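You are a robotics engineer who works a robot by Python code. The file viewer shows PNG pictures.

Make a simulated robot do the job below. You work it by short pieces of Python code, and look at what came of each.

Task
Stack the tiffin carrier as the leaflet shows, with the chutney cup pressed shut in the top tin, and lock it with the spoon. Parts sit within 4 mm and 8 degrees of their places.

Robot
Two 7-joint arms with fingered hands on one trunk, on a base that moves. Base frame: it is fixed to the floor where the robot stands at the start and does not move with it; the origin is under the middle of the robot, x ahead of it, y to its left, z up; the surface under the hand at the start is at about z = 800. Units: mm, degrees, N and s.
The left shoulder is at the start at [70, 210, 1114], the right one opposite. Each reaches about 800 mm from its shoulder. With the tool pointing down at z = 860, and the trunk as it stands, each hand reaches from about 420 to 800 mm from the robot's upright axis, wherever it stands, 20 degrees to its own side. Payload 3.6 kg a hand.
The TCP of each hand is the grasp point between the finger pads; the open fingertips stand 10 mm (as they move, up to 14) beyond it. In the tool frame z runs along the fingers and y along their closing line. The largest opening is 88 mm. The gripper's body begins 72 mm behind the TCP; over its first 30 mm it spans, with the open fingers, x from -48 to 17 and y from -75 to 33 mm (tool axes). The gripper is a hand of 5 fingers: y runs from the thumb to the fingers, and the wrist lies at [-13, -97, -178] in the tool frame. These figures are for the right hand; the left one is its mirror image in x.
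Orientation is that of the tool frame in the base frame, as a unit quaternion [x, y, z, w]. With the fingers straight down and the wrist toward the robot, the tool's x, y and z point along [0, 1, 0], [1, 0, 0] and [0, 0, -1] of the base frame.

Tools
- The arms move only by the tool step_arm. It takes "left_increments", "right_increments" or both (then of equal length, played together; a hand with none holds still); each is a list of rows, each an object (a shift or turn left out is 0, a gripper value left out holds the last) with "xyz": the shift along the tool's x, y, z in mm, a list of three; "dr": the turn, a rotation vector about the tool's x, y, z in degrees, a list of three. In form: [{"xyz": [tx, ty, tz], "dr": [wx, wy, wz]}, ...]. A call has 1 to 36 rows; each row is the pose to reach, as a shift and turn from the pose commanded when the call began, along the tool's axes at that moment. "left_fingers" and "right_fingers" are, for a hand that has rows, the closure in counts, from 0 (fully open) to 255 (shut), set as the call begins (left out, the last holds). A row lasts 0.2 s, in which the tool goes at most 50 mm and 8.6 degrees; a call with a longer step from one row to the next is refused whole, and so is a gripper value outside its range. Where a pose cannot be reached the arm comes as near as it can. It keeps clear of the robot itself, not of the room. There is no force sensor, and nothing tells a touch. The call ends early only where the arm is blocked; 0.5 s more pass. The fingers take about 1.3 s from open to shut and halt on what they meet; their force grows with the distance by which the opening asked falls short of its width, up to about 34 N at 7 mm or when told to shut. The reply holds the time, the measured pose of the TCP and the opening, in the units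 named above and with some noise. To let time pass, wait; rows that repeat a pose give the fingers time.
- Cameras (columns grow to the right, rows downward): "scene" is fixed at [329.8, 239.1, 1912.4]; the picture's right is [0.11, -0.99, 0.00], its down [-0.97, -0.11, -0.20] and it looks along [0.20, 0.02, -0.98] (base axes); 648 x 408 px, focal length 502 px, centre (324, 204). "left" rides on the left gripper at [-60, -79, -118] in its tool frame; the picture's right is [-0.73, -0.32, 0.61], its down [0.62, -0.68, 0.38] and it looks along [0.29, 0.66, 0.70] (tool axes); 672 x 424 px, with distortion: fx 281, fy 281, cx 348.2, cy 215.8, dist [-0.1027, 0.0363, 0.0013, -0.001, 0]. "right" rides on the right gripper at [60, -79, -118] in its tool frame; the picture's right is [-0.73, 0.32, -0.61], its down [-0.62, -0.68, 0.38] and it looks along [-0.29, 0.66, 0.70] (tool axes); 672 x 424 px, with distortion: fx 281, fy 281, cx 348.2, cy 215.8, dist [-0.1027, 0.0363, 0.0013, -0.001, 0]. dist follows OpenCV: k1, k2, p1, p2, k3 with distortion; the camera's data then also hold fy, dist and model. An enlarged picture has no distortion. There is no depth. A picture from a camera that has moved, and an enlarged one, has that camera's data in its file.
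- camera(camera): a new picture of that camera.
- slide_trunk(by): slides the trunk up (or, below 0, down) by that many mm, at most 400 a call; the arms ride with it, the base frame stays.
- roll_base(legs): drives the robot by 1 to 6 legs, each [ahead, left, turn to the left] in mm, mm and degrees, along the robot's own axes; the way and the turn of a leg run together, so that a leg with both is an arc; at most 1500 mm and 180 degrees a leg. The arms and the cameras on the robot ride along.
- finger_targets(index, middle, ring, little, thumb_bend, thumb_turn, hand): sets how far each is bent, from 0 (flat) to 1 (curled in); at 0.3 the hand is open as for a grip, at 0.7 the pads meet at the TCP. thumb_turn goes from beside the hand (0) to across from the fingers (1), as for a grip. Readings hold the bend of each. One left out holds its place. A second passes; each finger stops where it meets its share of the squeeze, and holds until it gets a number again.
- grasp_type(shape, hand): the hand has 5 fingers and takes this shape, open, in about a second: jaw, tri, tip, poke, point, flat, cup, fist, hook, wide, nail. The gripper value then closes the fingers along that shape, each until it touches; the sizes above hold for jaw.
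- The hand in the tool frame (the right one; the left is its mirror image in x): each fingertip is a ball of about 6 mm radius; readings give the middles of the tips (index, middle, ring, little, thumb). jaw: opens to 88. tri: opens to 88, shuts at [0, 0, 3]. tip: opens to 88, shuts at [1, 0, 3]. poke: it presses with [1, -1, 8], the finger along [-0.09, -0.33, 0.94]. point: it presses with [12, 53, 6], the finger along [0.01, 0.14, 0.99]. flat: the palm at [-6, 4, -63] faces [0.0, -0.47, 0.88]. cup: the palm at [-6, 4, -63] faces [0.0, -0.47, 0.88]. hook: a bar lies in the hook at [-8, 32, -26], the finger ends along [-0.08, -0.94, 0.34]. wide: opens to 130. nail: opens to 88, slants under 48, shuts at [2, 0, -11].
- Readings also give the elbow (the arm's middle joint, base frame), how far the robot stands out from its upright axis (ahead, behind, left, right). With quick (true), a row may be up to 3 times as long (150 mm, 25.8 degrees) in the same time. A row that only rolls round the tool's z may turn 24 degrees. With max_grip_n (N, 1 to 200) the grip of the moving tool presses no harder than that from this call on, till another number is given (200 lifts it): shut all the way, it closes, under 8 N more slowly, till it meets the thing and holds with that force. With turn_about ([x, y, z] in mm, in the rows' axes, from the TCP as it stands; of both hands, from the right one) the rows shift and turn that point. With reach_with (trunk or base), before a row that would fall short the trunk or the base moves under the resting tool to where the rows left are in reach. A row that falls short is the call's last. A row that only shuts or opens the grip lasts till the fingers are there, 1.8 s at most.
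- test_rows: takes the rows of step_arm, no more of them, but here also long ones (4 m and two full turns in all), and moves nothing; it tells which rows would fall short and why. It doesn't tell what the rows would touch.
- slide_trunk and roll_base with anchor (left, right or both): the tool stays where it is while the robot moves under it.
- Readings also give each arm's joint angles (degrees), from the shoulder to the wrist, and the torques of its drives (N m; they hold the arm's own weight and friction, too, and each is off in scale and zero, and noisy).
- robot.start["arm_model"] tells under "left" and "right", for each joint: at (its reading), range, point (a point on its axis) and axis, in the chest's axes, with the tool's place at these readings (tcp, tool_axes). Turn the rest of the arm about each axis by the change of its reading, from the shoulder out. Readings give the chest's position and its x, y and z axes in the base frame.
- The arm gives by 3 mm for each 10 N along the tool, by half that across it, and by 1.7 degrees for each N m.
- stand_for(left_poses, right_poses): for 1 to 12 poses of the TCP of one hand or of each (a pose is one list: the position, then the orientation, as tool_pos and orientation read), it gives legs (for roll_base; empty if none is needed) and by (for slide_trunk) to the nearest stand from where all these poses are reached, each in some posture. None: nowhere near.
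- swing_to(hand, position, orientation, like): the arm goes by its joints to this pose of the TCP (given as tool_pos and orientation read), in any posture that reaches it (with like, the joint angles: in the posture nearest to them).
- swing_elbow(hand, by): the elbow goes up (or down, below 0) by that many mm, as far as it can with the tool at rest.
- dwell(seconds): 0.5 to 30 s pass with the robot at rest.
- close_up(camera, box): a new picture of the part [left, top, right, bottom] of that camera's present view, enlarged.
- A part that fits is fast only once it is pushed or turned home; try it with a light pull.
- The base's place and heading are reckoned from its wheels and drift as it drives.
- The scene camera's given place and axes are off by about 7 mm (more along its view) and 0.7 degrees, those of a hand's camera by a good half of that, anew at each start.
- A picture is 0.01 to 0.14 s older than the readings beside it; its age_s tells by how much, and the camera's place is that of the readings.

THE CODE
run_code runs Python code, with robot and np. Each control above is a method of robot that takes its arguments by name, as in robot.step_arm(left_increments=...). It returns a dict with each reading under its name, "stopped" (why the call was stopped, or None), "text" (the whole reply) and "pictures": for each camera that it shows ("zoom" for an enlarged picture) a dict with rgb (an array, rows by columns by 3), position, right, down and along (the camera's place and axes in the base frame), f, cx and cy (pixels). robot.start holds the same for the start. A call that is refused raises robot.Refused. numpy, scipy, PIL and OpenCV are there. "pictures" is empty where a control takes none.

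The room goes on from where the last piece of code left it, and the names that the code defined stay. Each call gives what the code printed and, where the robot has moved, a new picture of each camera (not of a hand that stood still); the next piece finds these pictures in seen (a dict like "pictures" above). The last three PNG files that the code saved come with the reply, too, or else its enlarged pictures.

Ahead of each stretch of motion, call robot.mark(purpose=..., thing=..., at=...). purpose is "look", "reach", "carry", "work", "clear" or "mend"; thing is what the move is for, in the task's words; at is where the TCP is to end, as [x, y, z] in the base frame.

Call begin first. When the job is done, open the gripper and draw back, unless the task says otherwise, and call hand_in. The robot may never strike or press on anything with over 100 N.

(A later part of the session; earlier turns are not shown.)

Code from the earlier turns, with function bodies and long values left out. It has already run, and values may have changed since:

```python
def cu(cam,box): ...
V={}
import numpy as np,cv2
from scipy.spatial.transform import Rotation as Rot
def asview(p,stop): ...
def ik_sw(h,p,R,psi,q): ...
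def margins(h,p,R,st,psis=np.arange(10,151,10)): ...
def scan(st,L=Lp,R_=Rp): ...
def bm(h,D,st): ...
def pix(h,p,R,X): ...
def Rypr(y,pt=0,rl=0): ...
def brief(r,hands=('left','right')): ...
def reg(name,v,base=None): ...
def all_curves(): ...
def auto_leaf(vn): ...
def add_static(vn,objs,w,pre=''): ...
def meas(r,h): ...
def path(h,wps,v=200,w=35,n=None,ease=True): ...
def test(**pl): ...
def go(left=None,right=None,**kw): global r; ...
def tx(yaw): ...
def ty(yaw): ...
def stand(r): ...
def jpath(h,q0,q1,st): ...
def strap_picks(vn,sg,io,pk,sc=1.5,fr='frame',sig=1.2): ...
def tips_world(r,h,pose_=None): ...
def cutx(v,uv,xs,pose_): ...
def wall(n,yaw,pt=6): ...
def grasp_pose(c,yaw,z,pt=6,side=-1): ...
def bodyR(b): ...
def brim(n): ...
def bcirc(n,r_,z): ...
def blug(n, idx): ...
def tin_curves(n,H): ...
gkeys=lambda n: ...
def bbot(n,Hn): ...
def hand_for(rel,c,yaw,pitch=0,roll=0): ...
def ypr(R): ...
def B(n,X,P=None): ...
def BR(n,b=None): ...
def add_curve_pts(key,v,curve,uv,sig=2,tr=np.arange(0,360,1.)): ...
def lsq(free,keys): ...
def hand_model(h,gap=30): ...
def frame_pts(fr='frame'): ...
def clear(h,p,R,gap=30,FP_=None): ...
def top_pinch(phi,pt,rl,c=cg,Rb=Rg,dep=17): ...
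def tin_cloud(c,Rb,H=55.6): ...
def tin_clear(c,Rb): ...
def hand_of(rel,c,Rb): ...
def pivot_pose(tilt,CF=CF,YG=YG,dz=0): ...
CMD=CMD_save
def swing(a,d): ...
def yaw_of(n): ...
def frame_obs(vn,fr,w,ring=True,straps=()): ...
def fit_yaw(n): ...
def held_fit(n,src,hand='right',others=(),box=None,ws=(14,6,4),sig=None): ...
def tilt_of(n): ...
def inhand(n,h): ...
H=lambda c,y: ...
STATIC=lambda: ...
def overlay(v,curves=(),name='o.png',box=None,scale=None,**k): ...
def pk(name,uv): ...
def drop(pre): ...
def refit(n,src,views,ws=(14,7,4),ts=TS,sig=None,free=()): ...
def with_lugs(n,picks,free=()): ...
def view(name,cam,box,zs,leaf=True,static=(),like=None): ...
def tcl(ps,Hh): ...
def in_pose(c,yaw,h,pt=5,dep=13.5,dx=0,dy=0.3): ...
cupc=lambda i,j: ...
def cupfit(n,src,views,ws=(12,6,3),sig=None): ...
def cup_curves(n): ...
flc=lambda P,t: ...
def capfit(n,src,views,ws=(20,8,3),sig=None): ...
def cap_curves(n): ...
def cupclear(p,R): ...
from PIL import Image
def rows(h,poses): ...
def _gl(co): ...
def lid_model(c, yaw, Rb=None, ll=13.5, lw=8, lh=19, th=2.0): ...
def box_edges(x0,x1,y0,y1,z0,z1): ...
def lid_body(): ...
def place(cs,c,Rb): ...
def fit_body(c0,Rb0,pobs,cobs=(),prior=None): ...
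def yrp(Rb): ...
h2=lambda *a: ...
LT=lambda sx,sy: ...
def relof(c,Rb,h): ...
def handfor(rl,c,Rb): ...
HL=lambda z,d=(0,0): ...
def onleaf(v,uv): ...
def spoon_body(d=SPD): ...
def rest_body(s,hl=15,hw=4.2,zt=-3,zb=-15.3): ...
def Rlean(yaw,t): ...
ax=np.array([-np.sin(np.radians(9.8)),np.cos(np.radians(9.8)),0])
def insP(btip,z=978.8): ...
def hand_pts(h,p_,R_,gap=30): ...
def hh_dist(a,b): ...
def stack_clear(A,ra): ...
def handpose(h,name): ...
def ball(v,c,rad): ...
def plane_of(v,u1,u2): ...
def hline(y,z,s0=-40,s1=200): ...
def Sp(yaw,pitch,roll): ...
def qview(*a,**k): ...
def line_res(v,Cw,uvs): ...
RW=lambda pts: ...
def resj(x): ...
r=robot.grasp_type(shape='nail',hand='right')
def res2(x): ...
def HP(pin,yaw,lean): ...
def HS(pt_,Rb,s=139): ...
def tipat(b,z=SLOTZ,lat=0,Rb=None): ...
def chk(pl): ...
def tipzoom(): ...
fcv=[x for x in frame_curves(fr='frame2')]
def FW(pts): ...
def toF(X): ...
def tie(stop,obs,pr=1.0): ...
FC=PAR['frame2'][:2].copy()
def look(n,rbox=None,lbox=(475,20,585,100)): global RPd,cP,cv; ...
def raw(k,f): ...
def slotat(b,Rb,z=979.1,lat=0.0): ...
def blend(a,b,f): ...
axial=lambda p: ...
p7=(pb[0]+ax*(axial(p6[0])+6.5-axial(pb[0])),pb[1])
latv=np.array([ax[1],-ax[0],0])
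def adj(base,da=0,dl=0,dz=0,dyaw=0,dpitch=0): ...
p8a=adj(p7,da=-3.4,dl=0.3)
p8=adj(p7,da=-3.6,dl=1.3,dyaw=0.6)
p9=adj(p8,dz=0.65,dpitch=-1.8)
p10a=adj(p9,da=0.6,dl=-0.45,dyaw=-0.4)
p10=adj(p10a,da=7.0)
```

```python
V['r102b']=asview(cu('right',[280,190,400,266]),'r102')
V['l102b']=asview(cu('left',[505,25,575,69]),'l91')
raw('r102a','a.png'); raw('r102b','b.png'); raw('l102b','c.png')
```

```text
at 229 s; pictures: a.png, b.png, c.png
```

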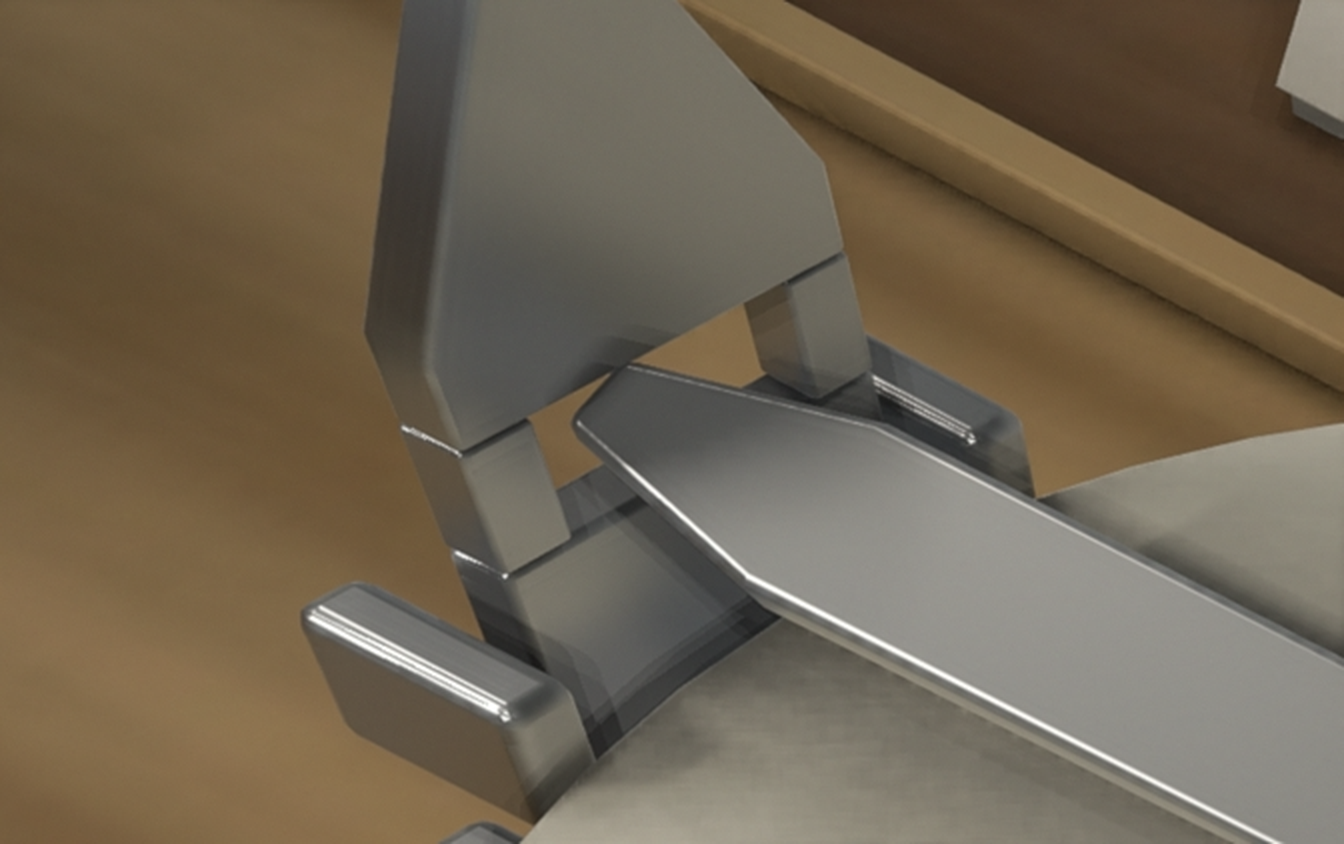

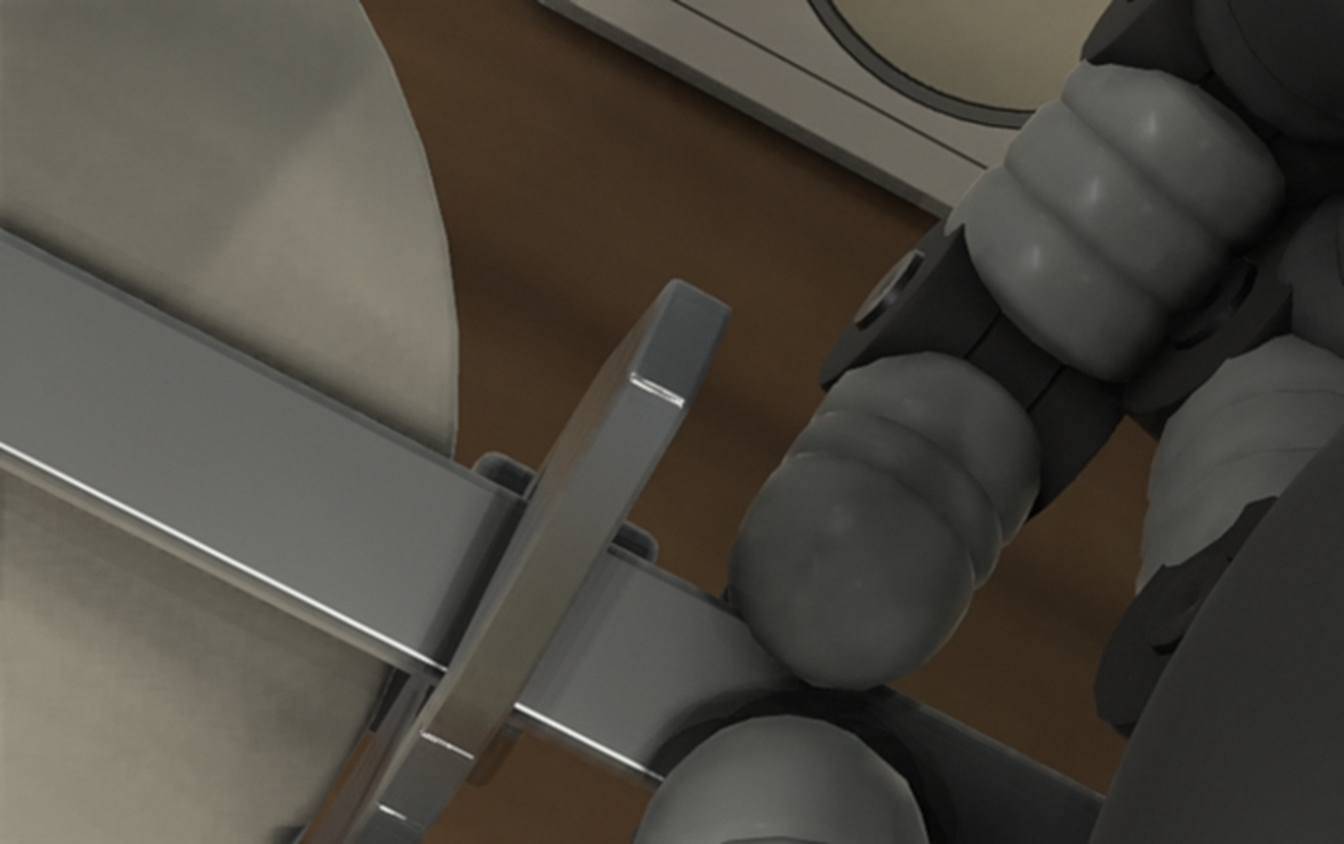

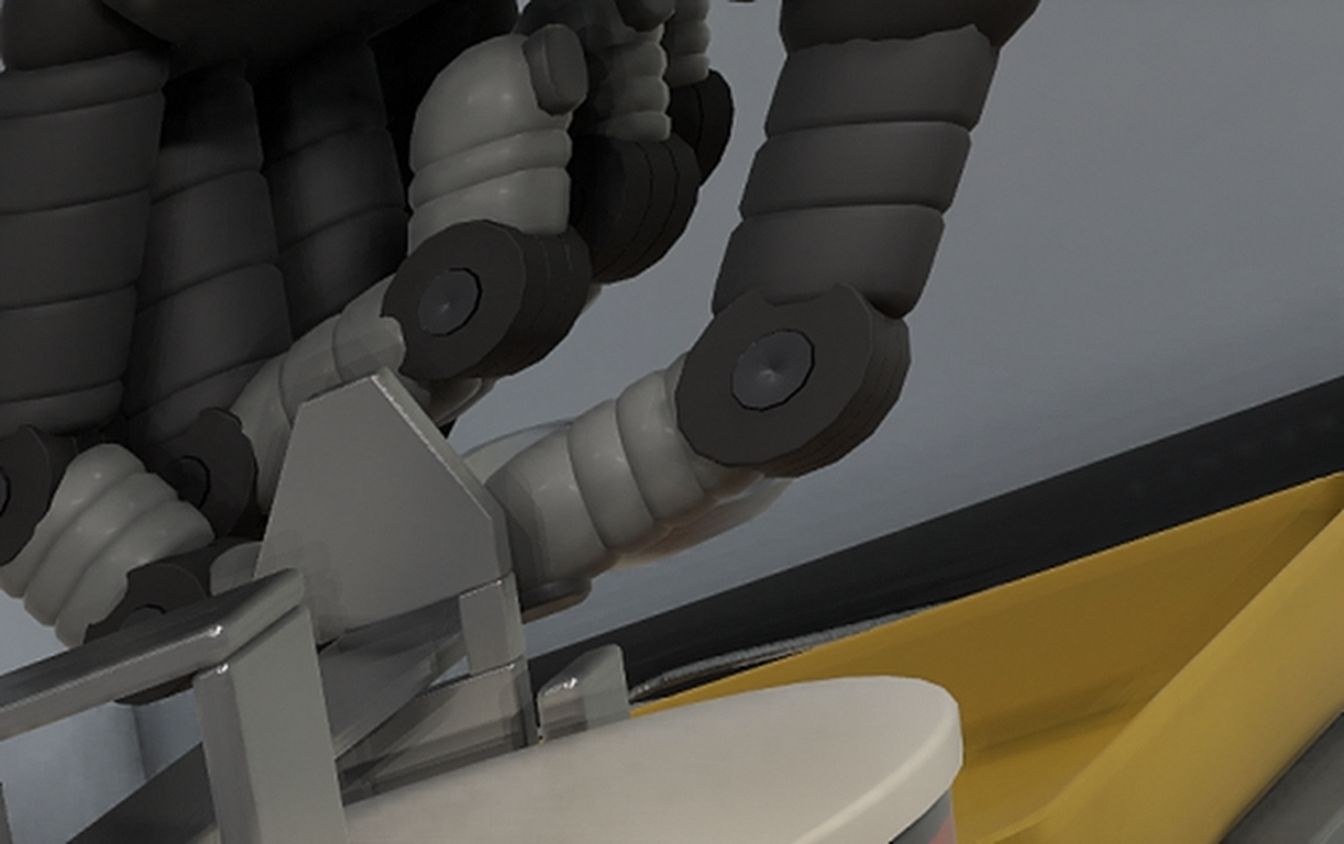

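```python
p11a=adj(p10,da=-2.2,dz=0.2,dpitch=-0.8,dyaw=-0.6,dl=-0.1); p11=adj(p11a,da=1.2)
go(right=path('right',[p11a],v=8,w=3)+[p11a,p11])
look(103,rbox=(70,105,182,176),lbox=(483,62,533,94))
```

```text
t 231.0 stopped None
right [645.3, 26.0, 973.2] ypr [ 9.19 -2.2  16.05] gap 3.9 q [77.0, 60.4, -86.4, 112.2, 53.2, -51.7, 68.4] 
   tq [8.71, 0.51, 6.08, 0.52, -0.41, 0.8, 0.28] tips [[2.6, 6.8, -10.7], [-6.9, -2.6, -47.8], [-21.0, -4.3, -54.5], [-30.3, -4.9, -58.2], [3.2, -10.2, -11.3]] bend [0.75, 0.99, 1.0, 1.0, 0.5, 1.0]
robot [68.0, 121.8, 9.6] chest [72.6, 122.9, 1203.6]
   err right [-0.48 -2.45  1.28] [ 0.3  -0.15 -0.15]
leaf r103 100
leaf r103 103
r103 [ 0.44  0.32  0.21  0.1  -0.05 -0.06]
leaf_r103 n206 0.05
at 231 s; pictures: scene, a.png, b.png, c.png
```

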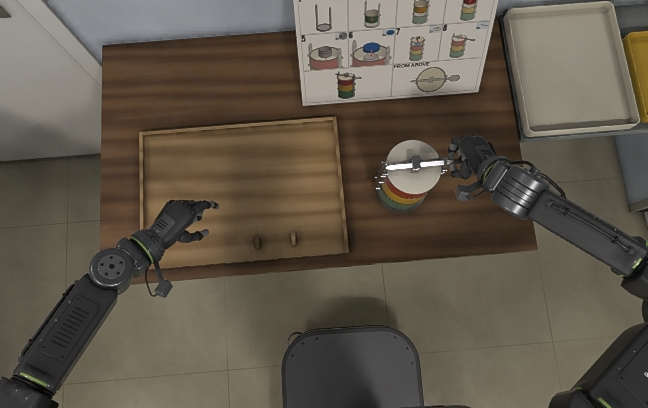

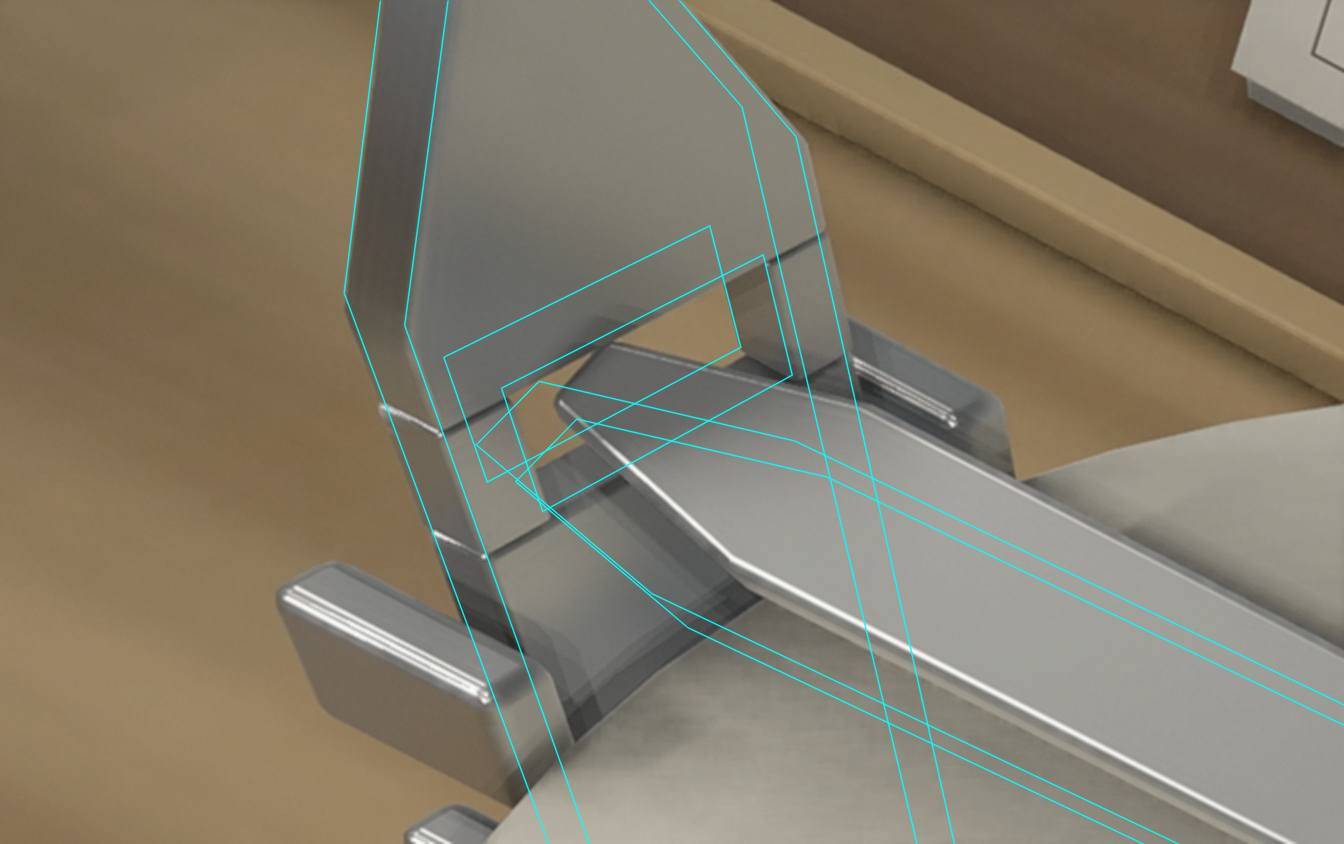

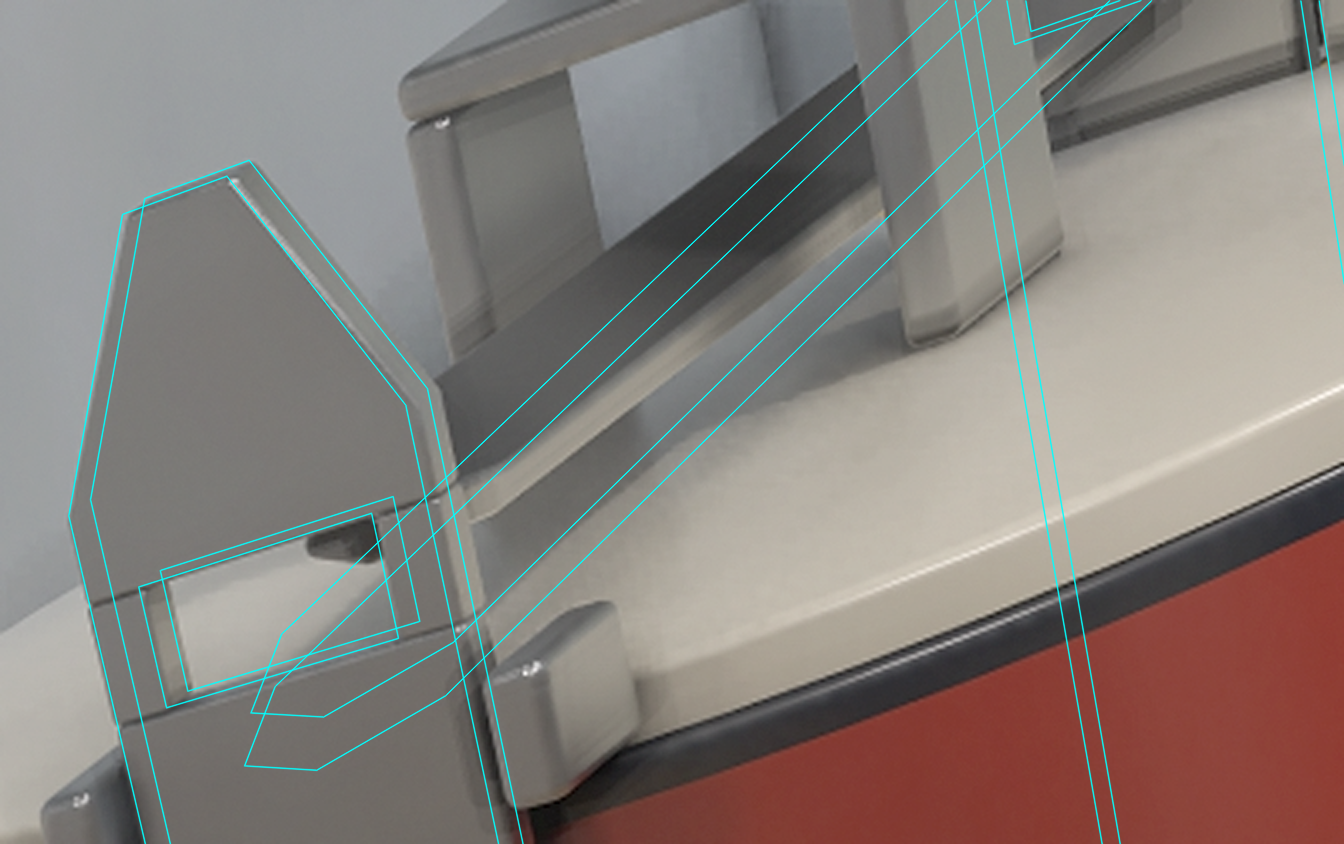

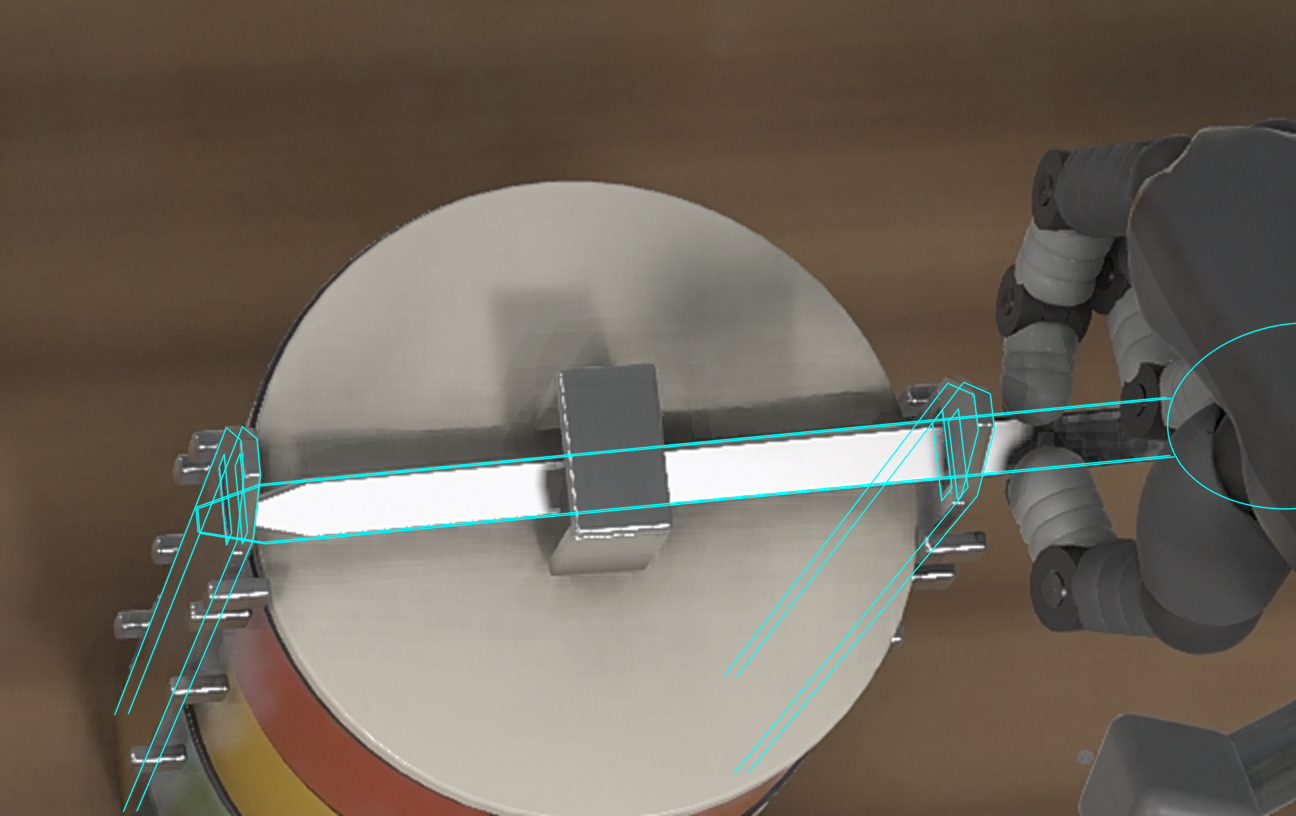

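```python
print(robot.grasp_type.__doc__)
V['s103w']=asview(cu('scene',[120,170,280,271]),'s0'); raw('s103w','a.png')
pc=robot.camera(camera='left'); Image.fromarray(pc['pictures']['left']['rgb']).resize((1344,848),Image.LANCZOS).save('b.png')
```

```text
None
at 231 s; pictures: a.png, b.png
```

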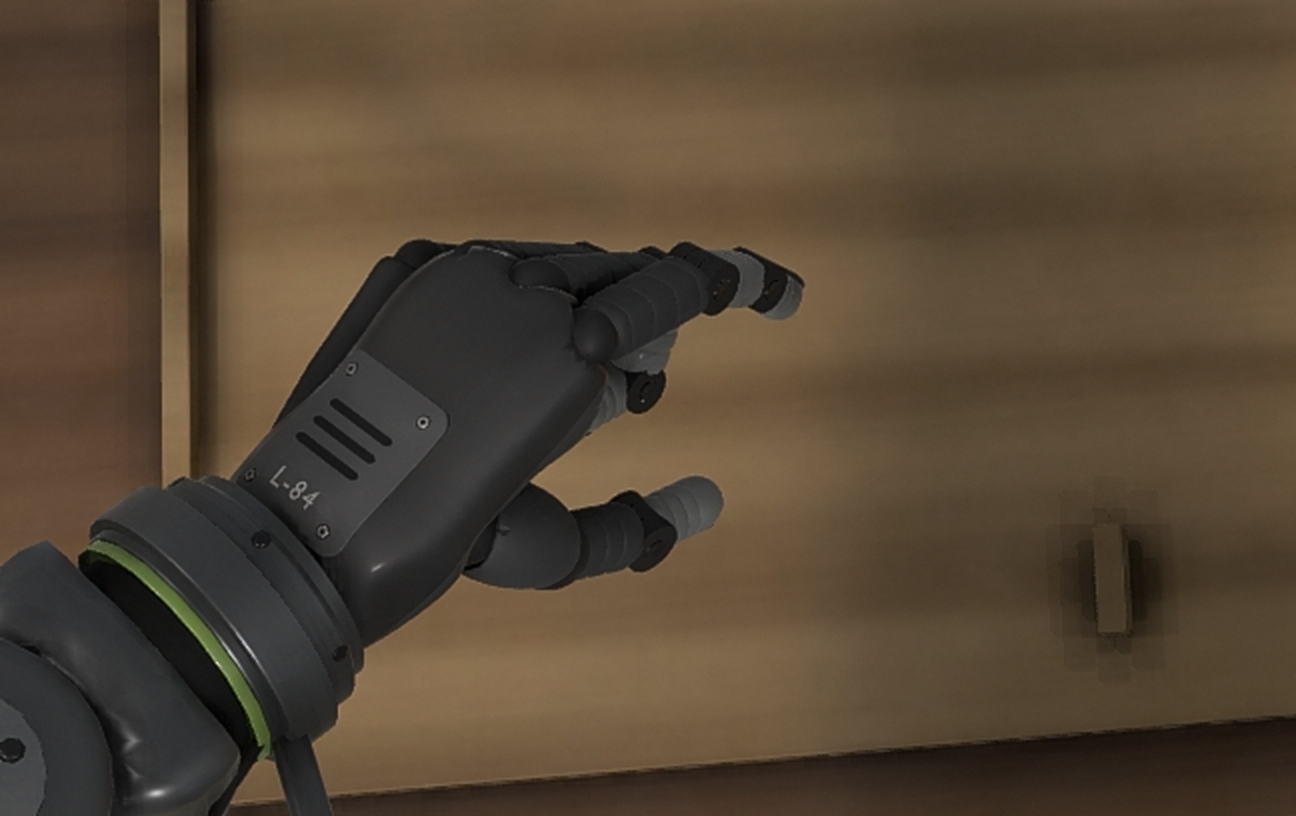

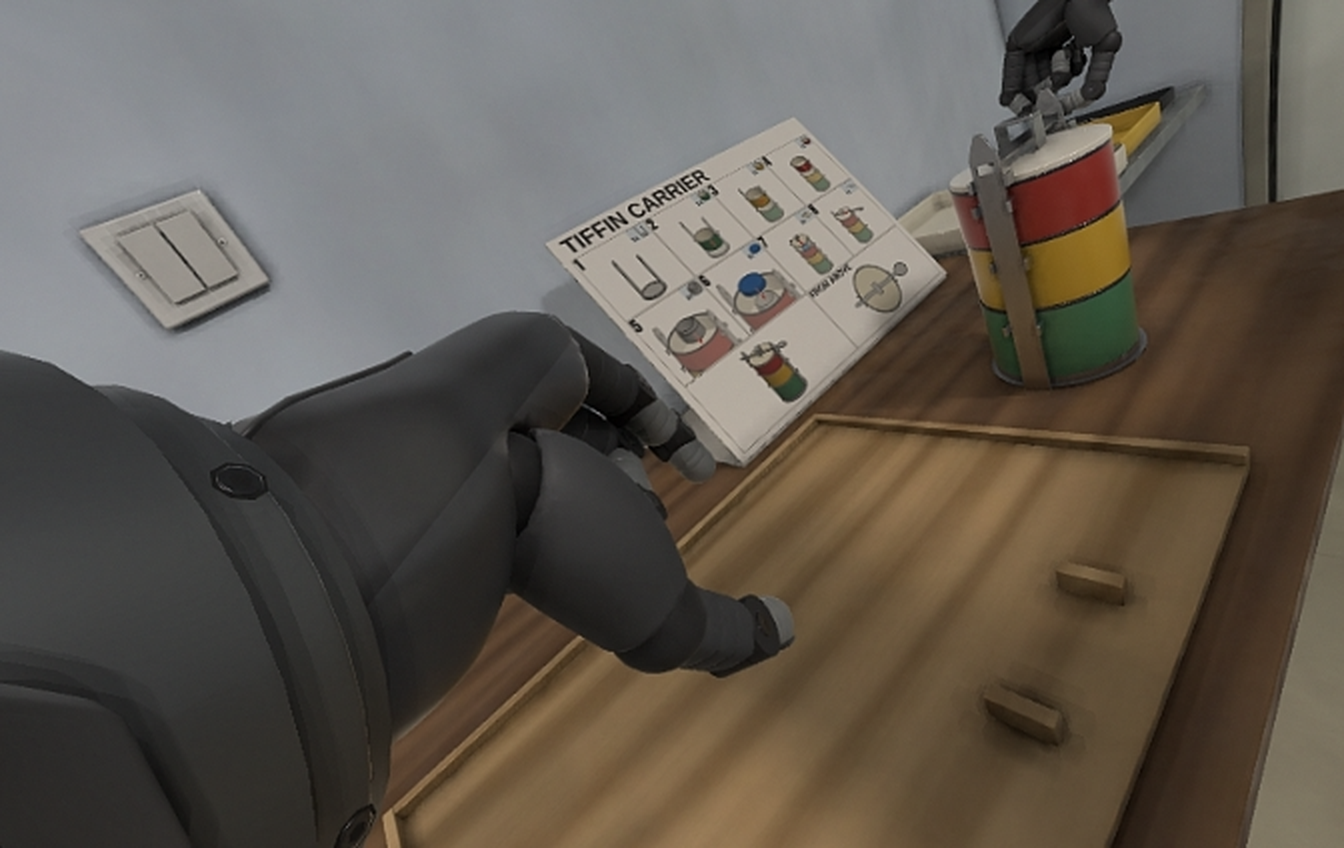

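```python
def left_model():
    S=[]
    def cap(a,b,r_,n=5):
        for s in np.linspace(0,1,n): S.append([*(np.array(a,float)*(1-s)+np.array(b,float)*s),r_])
    cap((0.7,26.4,2.5),(-1,36,-12),7,4); cap((-1,36,-12),(-3,39,-28),8.5,4); cap((-3,39,-28),(-7,25,-60),9)
    for x in (8,22,33): cap((x,-4,-42),(x,3,-24),8,3); cap((x,3,-24),(x,24,-22),8.5,4); cap((x,24,-22),(x+2,22,-58),8.5,4)
    cap((-0.8,-28.7,2.1),(0,-36,-15),8,4); cap((0,-36,-15),(0,-28,-45),11); cap((0,-25,-45),(0,-25,-75),20,3)
    for x in (30,13,-2): cap((x,12,-62),(x*.8+3,-45,-110),19)
    cap((13,-58,-126),(13,-97,-178),46,4); cap((-60,-79,-118),(-66,-93,-133),19,2); cap((-60,-90,-135),(-20,-80,-145),9)
    return np.array(S)
LM=left_model()
def toW(lat,b,z): return np.array([*FC,0])+latv*lat+ax*b+np.array([0,0,z])
obst=[]
for sb in (-58.5,58.5):
    for z in np.arange(940,1002.1,2):
        hw=9.8 if z<987 else 9.8-(z-987)/15*6
        for l in np.linspace(-hw,hw,9): obst.append(toW(l,sb,z))
for b in np.arange(-7.5,7.6,2.5):
    for l in np.arange(-14,14.1,2): obst.append(toW(l,b,995))
    for z in np.arange(971,996,2): obst+= [toW(14,b,z),toW(-14,b,z)]
for rr in np.arange(4,58,4):
    for a in np.arange(0,6.28,4/rr): obst.append(toW(rr*np.cos(a),rr*np.sin(a),969.5))
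obst=np.array(obst)
tipL=np.array(r['left_fingertips'][0]); print(tipL)
HR=hand_pts('right',*CMD['right'],gap=5)
def lpose(lat,b,z,Rm): return (toW(lat,b,z)-Rm@tipL,Rm)
res_=[]
for yaw in (-50,-40,-30,-20,-10):
  for pt in (0,10,20):
    for rl in (-20,-10,0):
        p_,R_=lpose(-3.5,37,987.5,Rypr(yaw,pt,rl)); A=p_+LM[:,:3]@R_.T
        d=(np.linalg.norm(A[:,None]-obst[None],axis=2).min(1)-LM[:,3]-1.3)
        mg=max(m[0] for m in margins('left',p_,R_,r))
        res_.append((yaw,pt,rl,round(d.min(),1),int(d.argmin()),round(hh_dist((A,LM[:,3]),HR)),round(mg)))
for x in res_: print(x)
```

```text
[ 0.7 26.4  2.5]
Traceback (most recent call last):
  File "code203", line 33, in <module>
    mg=max(m[0] for m in margins('left',p_,R_,r))
                         ~~~~~~~^^^^^^^^^^^^^^^^
  File "code20", line 18, in margins
    pc,Rc=tochest(p,R,st);q=np.array([50,50,-50,90,70,-20,20.]);out=[]
          ~~~~~~~^^^^^^^^
  File "code8", line 38, in tochest
    Rc=Rz(st[2]);return Rc.T@(np.array(p,float)-[st[0],st[1],st[3]]),Rc.T@R
          ~~^^^
KeyError: 2
at 231 s; pictures: none, as the robot has not moved
```

```python
stt=(72.6,122.9,9.7,1203.6)
print([ (round(m[0]),np.round(m[1]).tolist()) for m in margins('left',*CMD['left'],stt) if m[1] is not None][5:10])
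res_=[]
for yaw in (-50,-40,-30,-20,-10):
  for pt in (0,10,20):
    for rl in (-20,-10,0):
        p_,R_=lpose(-3.5,37,987.5,Rypr(yaw,pt,rl)); A=p_+LM[:,:3]@R_.T
        d=(np.linalg.norm(A[:,None]-obst[None],axis=2).min(1)-LM[:,3]-1.3)
        mg=max(m[0] for m in margins('left',p_,R_,stt))
        res_.append((yaw,pt,rl,float(round(d.min(),1)),int(d.argmin()),round(hh_dist((A,LM[:,3]),HR)),round(mg)))
for x in res_: print(x)
```

```text
[(31, [-7.0, 55.0, 10.0, 112.0, 100.0, -50.0, -27.0]), (32, [-10.0, 63.0, 6.0, 112.0, 107.0, -42.0, -29.0]), (32, [-11.0, 71.0, 1.0, 112.0, 116.0, -34.0, -34.0]), (32, [-10.0, 79.0, -6.0, 112.0, 129.0, -27.0, -43.0]), (32, [11.0, 86.0, -32.0, 112.0, -31.0, 22.0, 122.0])]
(-50, 0, -20, -2.5, 17, 84, 38)
(-50, 0, -10, -0.0, 17, 83, 39)
(-50, 0, 0, 2.2, 17, 81, 38)
(-50, 10, -20, -4.4, 18, 86, 43)
(-50, 10, -10, -3.0, 17, 86, 44)
(-50, 10, 0, -0.9, 17, 85, 44)
(-50, 20, -20, -7.6, 18, 89, 47)
(-50, 20, -10, -5.3, 18, 88, 49)
(-50, 20, 0, -2.9, 18, 87, 43)
(-40, 0, -20, -2.4, 17, 85, 43)
(-40, 0, -10, -0.7, 29, 84, 40)
(-40, 0, 0, 1.3, 29, 82, 36)
(-40, 10, -20, -4.8, 18, 87, 48)
(-40, 10, -10, -2.2, 29, 86, 43)
(-40, 10, 0, -0.7, 29, 85, 42)
(-40, 20, -20, -7.5, 18, 89, 48)
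(-40, 20, -10, -4.9, 18, 89, 42)
(-40, 20, 0, -1.8, 30, 88, 38)
(-30, 0, -20, -2.2, 18, 86, 44)
(-30, 0, -10, -1.9, 29, 81, 37)
(-30, 0, 0, 0.9, 29, 67, 36)
(-30, 10, -20, -4.9, 18, 89, 45)
(-30, 10, -10, -2.8, 30, 87, 42)
(-30, 10, 0, -0.5, 30, 83, 34)
(-30, 20, -20, -6.7, 18, 89, 41)
(-30, 20, -10, -4.1, 30, 89, 37)
(-30, 20, 0, -1.9, 30, 88, 35)
(-20, 0, -20, -3.3, 30, 81, 41)
(-20, 0, -10, -2.9, 30, 63, 36)
(-20, 0, 0, 0.4, 30, 48, 29)
(-20, 10, -20, -3.9, 18, 89, 40)
(-20, 10, -10, -3.6, 30, 79, 35)
(-20, 10, 0, -0.6, 30, 67, 30)
(-20, 20, -20, -4.4, 19, 89, 36)
(-20, 20, -10, -3.5, 30, 89, 34)
(-20, 20, 0, -1.8, 30, 82, 28)
(-10, 0, -20, -3.6, 30, 64, 35)
(-10, 0, -10, -3.1, 30, 44, 31)
(-10, 0, 0, 0.2, 30, 28, 28)
(-10, 10, -20, -2.8, 30, 76, 37)
(-10, 10, -10, -3.1, 30, 59, 31)
(-10, 10, 0, -0.5, 30, 47, 26)
(-10, 20, -20, -3.3, 19, 89, 33)
(-10, 20, -10, -3.2, 30, 78, 27)
(-10, 20, 0, -1.4, 30, 68, 20)
at 231 s; pictures: none, as the robot has not moved
```

```python
LM[13:46,2]-=np.where(LM[13:46,2]>-45,5,0)   # knuckles as measured on the right hand, 1 mm to spare
RL=Rypr(-40,0,-3)
def lclear(p_,R_):
    A=p_+LM[:,:3]@R_.T; d=(np.linalg.norm(A[:,None]-obst[None],axis=2).min(1)-LM[:,3]-1.3)
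    return round(float(d.min()),1),int(d.argmin()),round(hh_dist((A,LM[:,3]),HR))
for b in (33,35,37,39,41): print(b,lclear(*lpose(-3.5,b,985.5,RL)))
L1=lpose(-15,140,1035,Rypr(-36,6,-7)); L2=lpose(-3.5,37,1025,RL); L3=lpose(-3.5,35,993,RL)
plL=path('left',[L1,L2,L3],v=170,w=35)
print(len(plL),[lclear(*x) for x in plL[-9:]])
test(left=plL)
```

```text
33 (3.5, 28, 78)
35 (3.5, 29, 80)
37 (3.4, 29, 82)
39 (3.6, 29, 84)
41 (4.1, 29, 86)
13 [(175.6, 4, 267), (143.2, 4, 234), (112.1, 4, 202), (82.3, 4, 170), (52.5, 0, 141), (24.8, 0, 112), (9.8, 0, 89), (14.8, 0, 79), (10.7, 29, 81)]
every row is in reach
left fingertips at the last pose, as now bent (base frame): [[620.0, 131.0, 992.0], [602.0, 158.0, 1035.0], [609.0, 170.0, 1040.0], [615.0, 178.0, 1046.0], [576.0, 166.0, 994.0]]
at 231 s; pictures: scene
```

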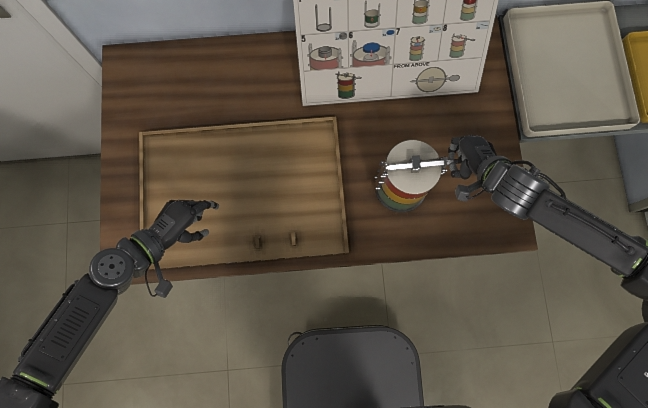

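```python
RL=Rypr(-42,-2,1)
print([lclear(*lpose(-3.5,b,985.5,RL)) for b in (33,36,39,42)], max(m[0] for m in margins('left',*lpose(-3.5,36,985.5,RL),stt)))
L1=lpose(-15,140,1040,Rypr(-37,5,-4)); L2=lpose(-3.5,35,1033,RL); L3=lpose(-3.5,35,993,RL)
plL=path('left',[L1,L2,L3],v=150,w=35)
print(len(plL),[lclear(*x) for x in plL[-7:]])
t=test(left=plL)
if 'every row is in reach' in t['text']:
    robot.mark(purpose='reach',thing='spoon',at=[float(x) for x in L3[0]])
    go(left=plL)
    qview('r104','right',[20,20,672,340],2.6,like='r91')
    V['r104a']=asview(cu('right',[60,80,200,168]),'r104')
    V['s104']=asview(cu('scene',[365,125,473,193]),'s0')
    raw('r104a','a.png'); raw('s104','b.png')
```

```text
[(5.5, 28, 76), (5.4, 29, 79), (5.1, 29, 82), (5.3, 29, 85)] 36.2992702468827
15 [(86.5, 4, 170), (61.4, 0, 143), (37.5, 0, 117), (23.1, 0, 91), (16.5, 0, 76), (15.4, 0, 74), (12.2, 4, 78)]
every row is in reach
left fingertips at the last pose, as now bent (base frame): [[620.0, 131.0, 992.0], [602.0, 155.0, 1037.0], [610.0, 166.0, 1043.0], [615.0, 174.0, 1049.0], [577.0, 167.0, 995.0]]
t 234.5 stopped None
left [599.9, 148.0, 996.9] ypr [-42.04   2.14   0.83] gap 43.4 q [93.8, 18.9, -99.1, 93.8, 75.6, -50.8, 29.7] 
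   tq [14.71, 0.32, 5.27, -0.64, -0.1, 0.51, 0.03] tips [[0.7, 26.4, 2.5], [7.0, -3.6, -39.9], [21.3, -6.5, -45.8], [29.7, -6.8, -51.7], [-0.8, -28.7, 2.1]] bend [0.5, 0.93, 0.95, 0.96, 0.5, 1.0]
robot [68.0, 121.8, 9.6] chest [74.1, 121.8, 1202.8]
   err left [-0.09 -0.69  0.49] [-0.03  0.22 -0.03]
leaf r104 100
leaf r104 103
r104 [ 0.51  0.08 -0.61  0.01  0.04 -0.04]
leaf_r104 n206 0.05
at 235 s; pictures: scene, left, a.png, b.png
```

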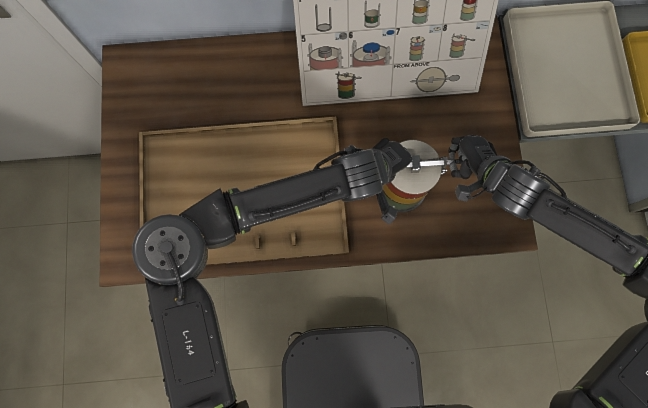

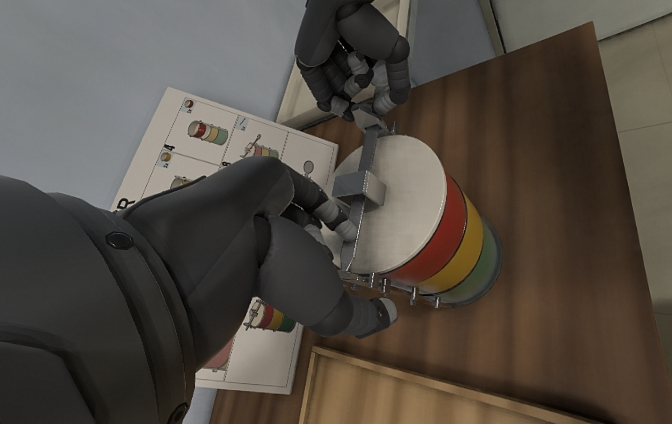

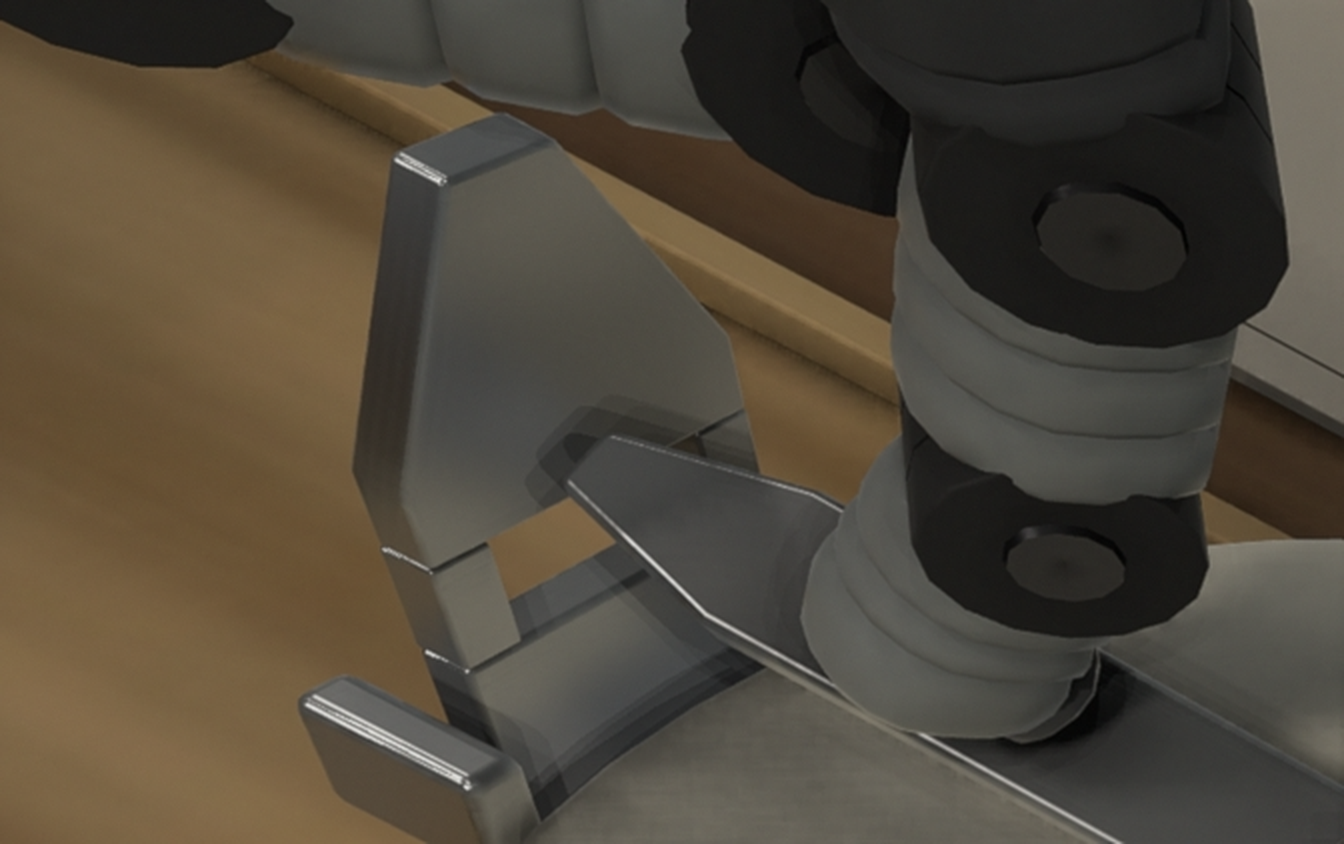

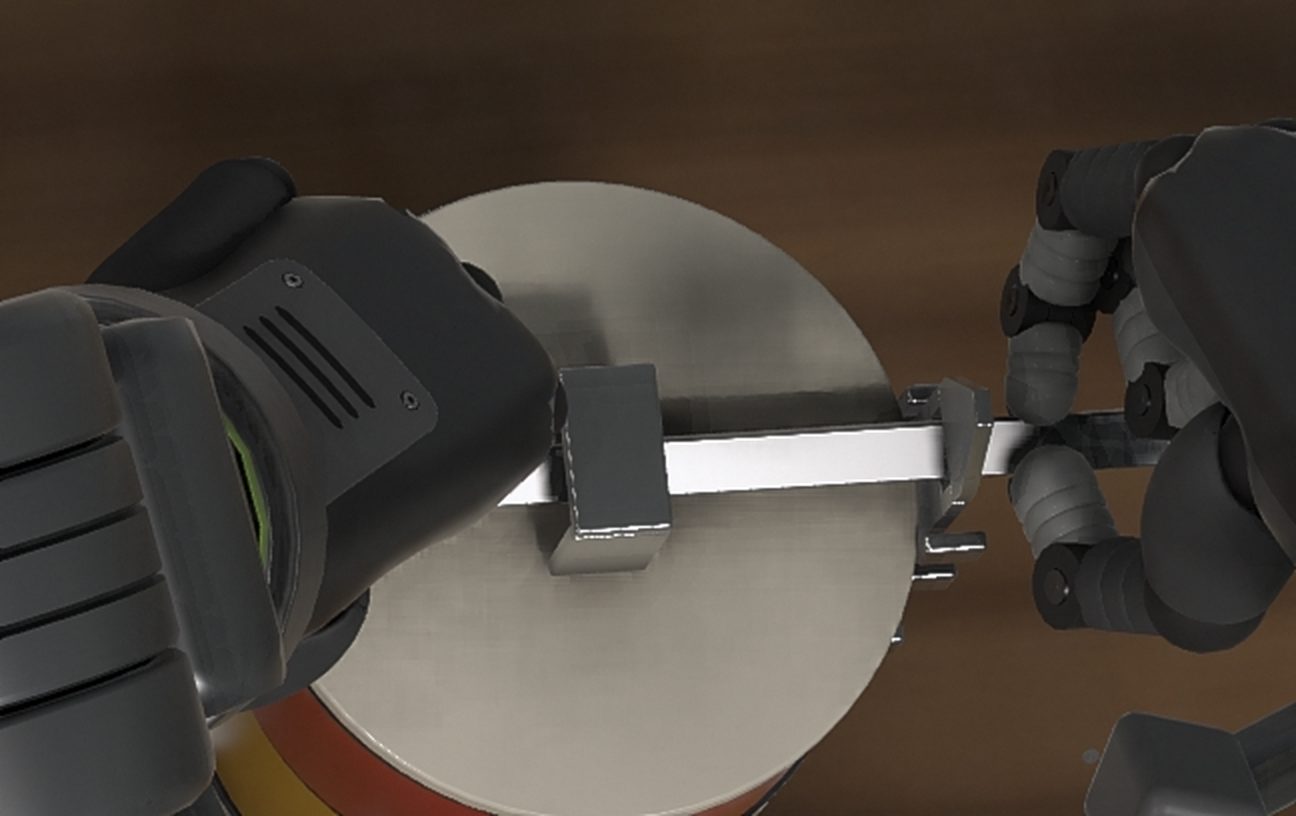

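```python
qview('l104','left',[100,60,560,400],2.6,like='l91')
V['l104a']=asview(cu('left',[300,205,440,293]),'l104')
p_,R_=meas(r,'left'); ballL=p_+R_@tipL; print(toF(ballL))
def ballcurve(v,c,rad):
    d=c-v['position']; d/=np.linalg.norm(d); e1=np.cross(d,[0,0,1.0]); e1/=np.linalg.norm(e1); e2=np.cross(d,e1); a=np.radians(np.arange(0,361,10))
    return c+rad*(np.outer(np.cos(a),e1)+np.outer(np.sin(a),e2))
overlay(V['r104a'],fcv+[ballcurve(V['r104a'],ballL,6)],'a.png',[0,0,672,424],2)
overlay(V['l104a'],fcv+[ballcurve(V['l104a'],ballL,6)],'b.png',[0,0,672,424],2)
raw('l104a','c.png')
```

```text
leaf l104 35
leaf l104 35
l104 [-1.5   0.16  0.86  0.01  0.   -0.05]
leaf_l104 n70 0.06
[ -3.73  34.33 993.43]
at 235 s; pictures: a.png, b.png, c.png
```

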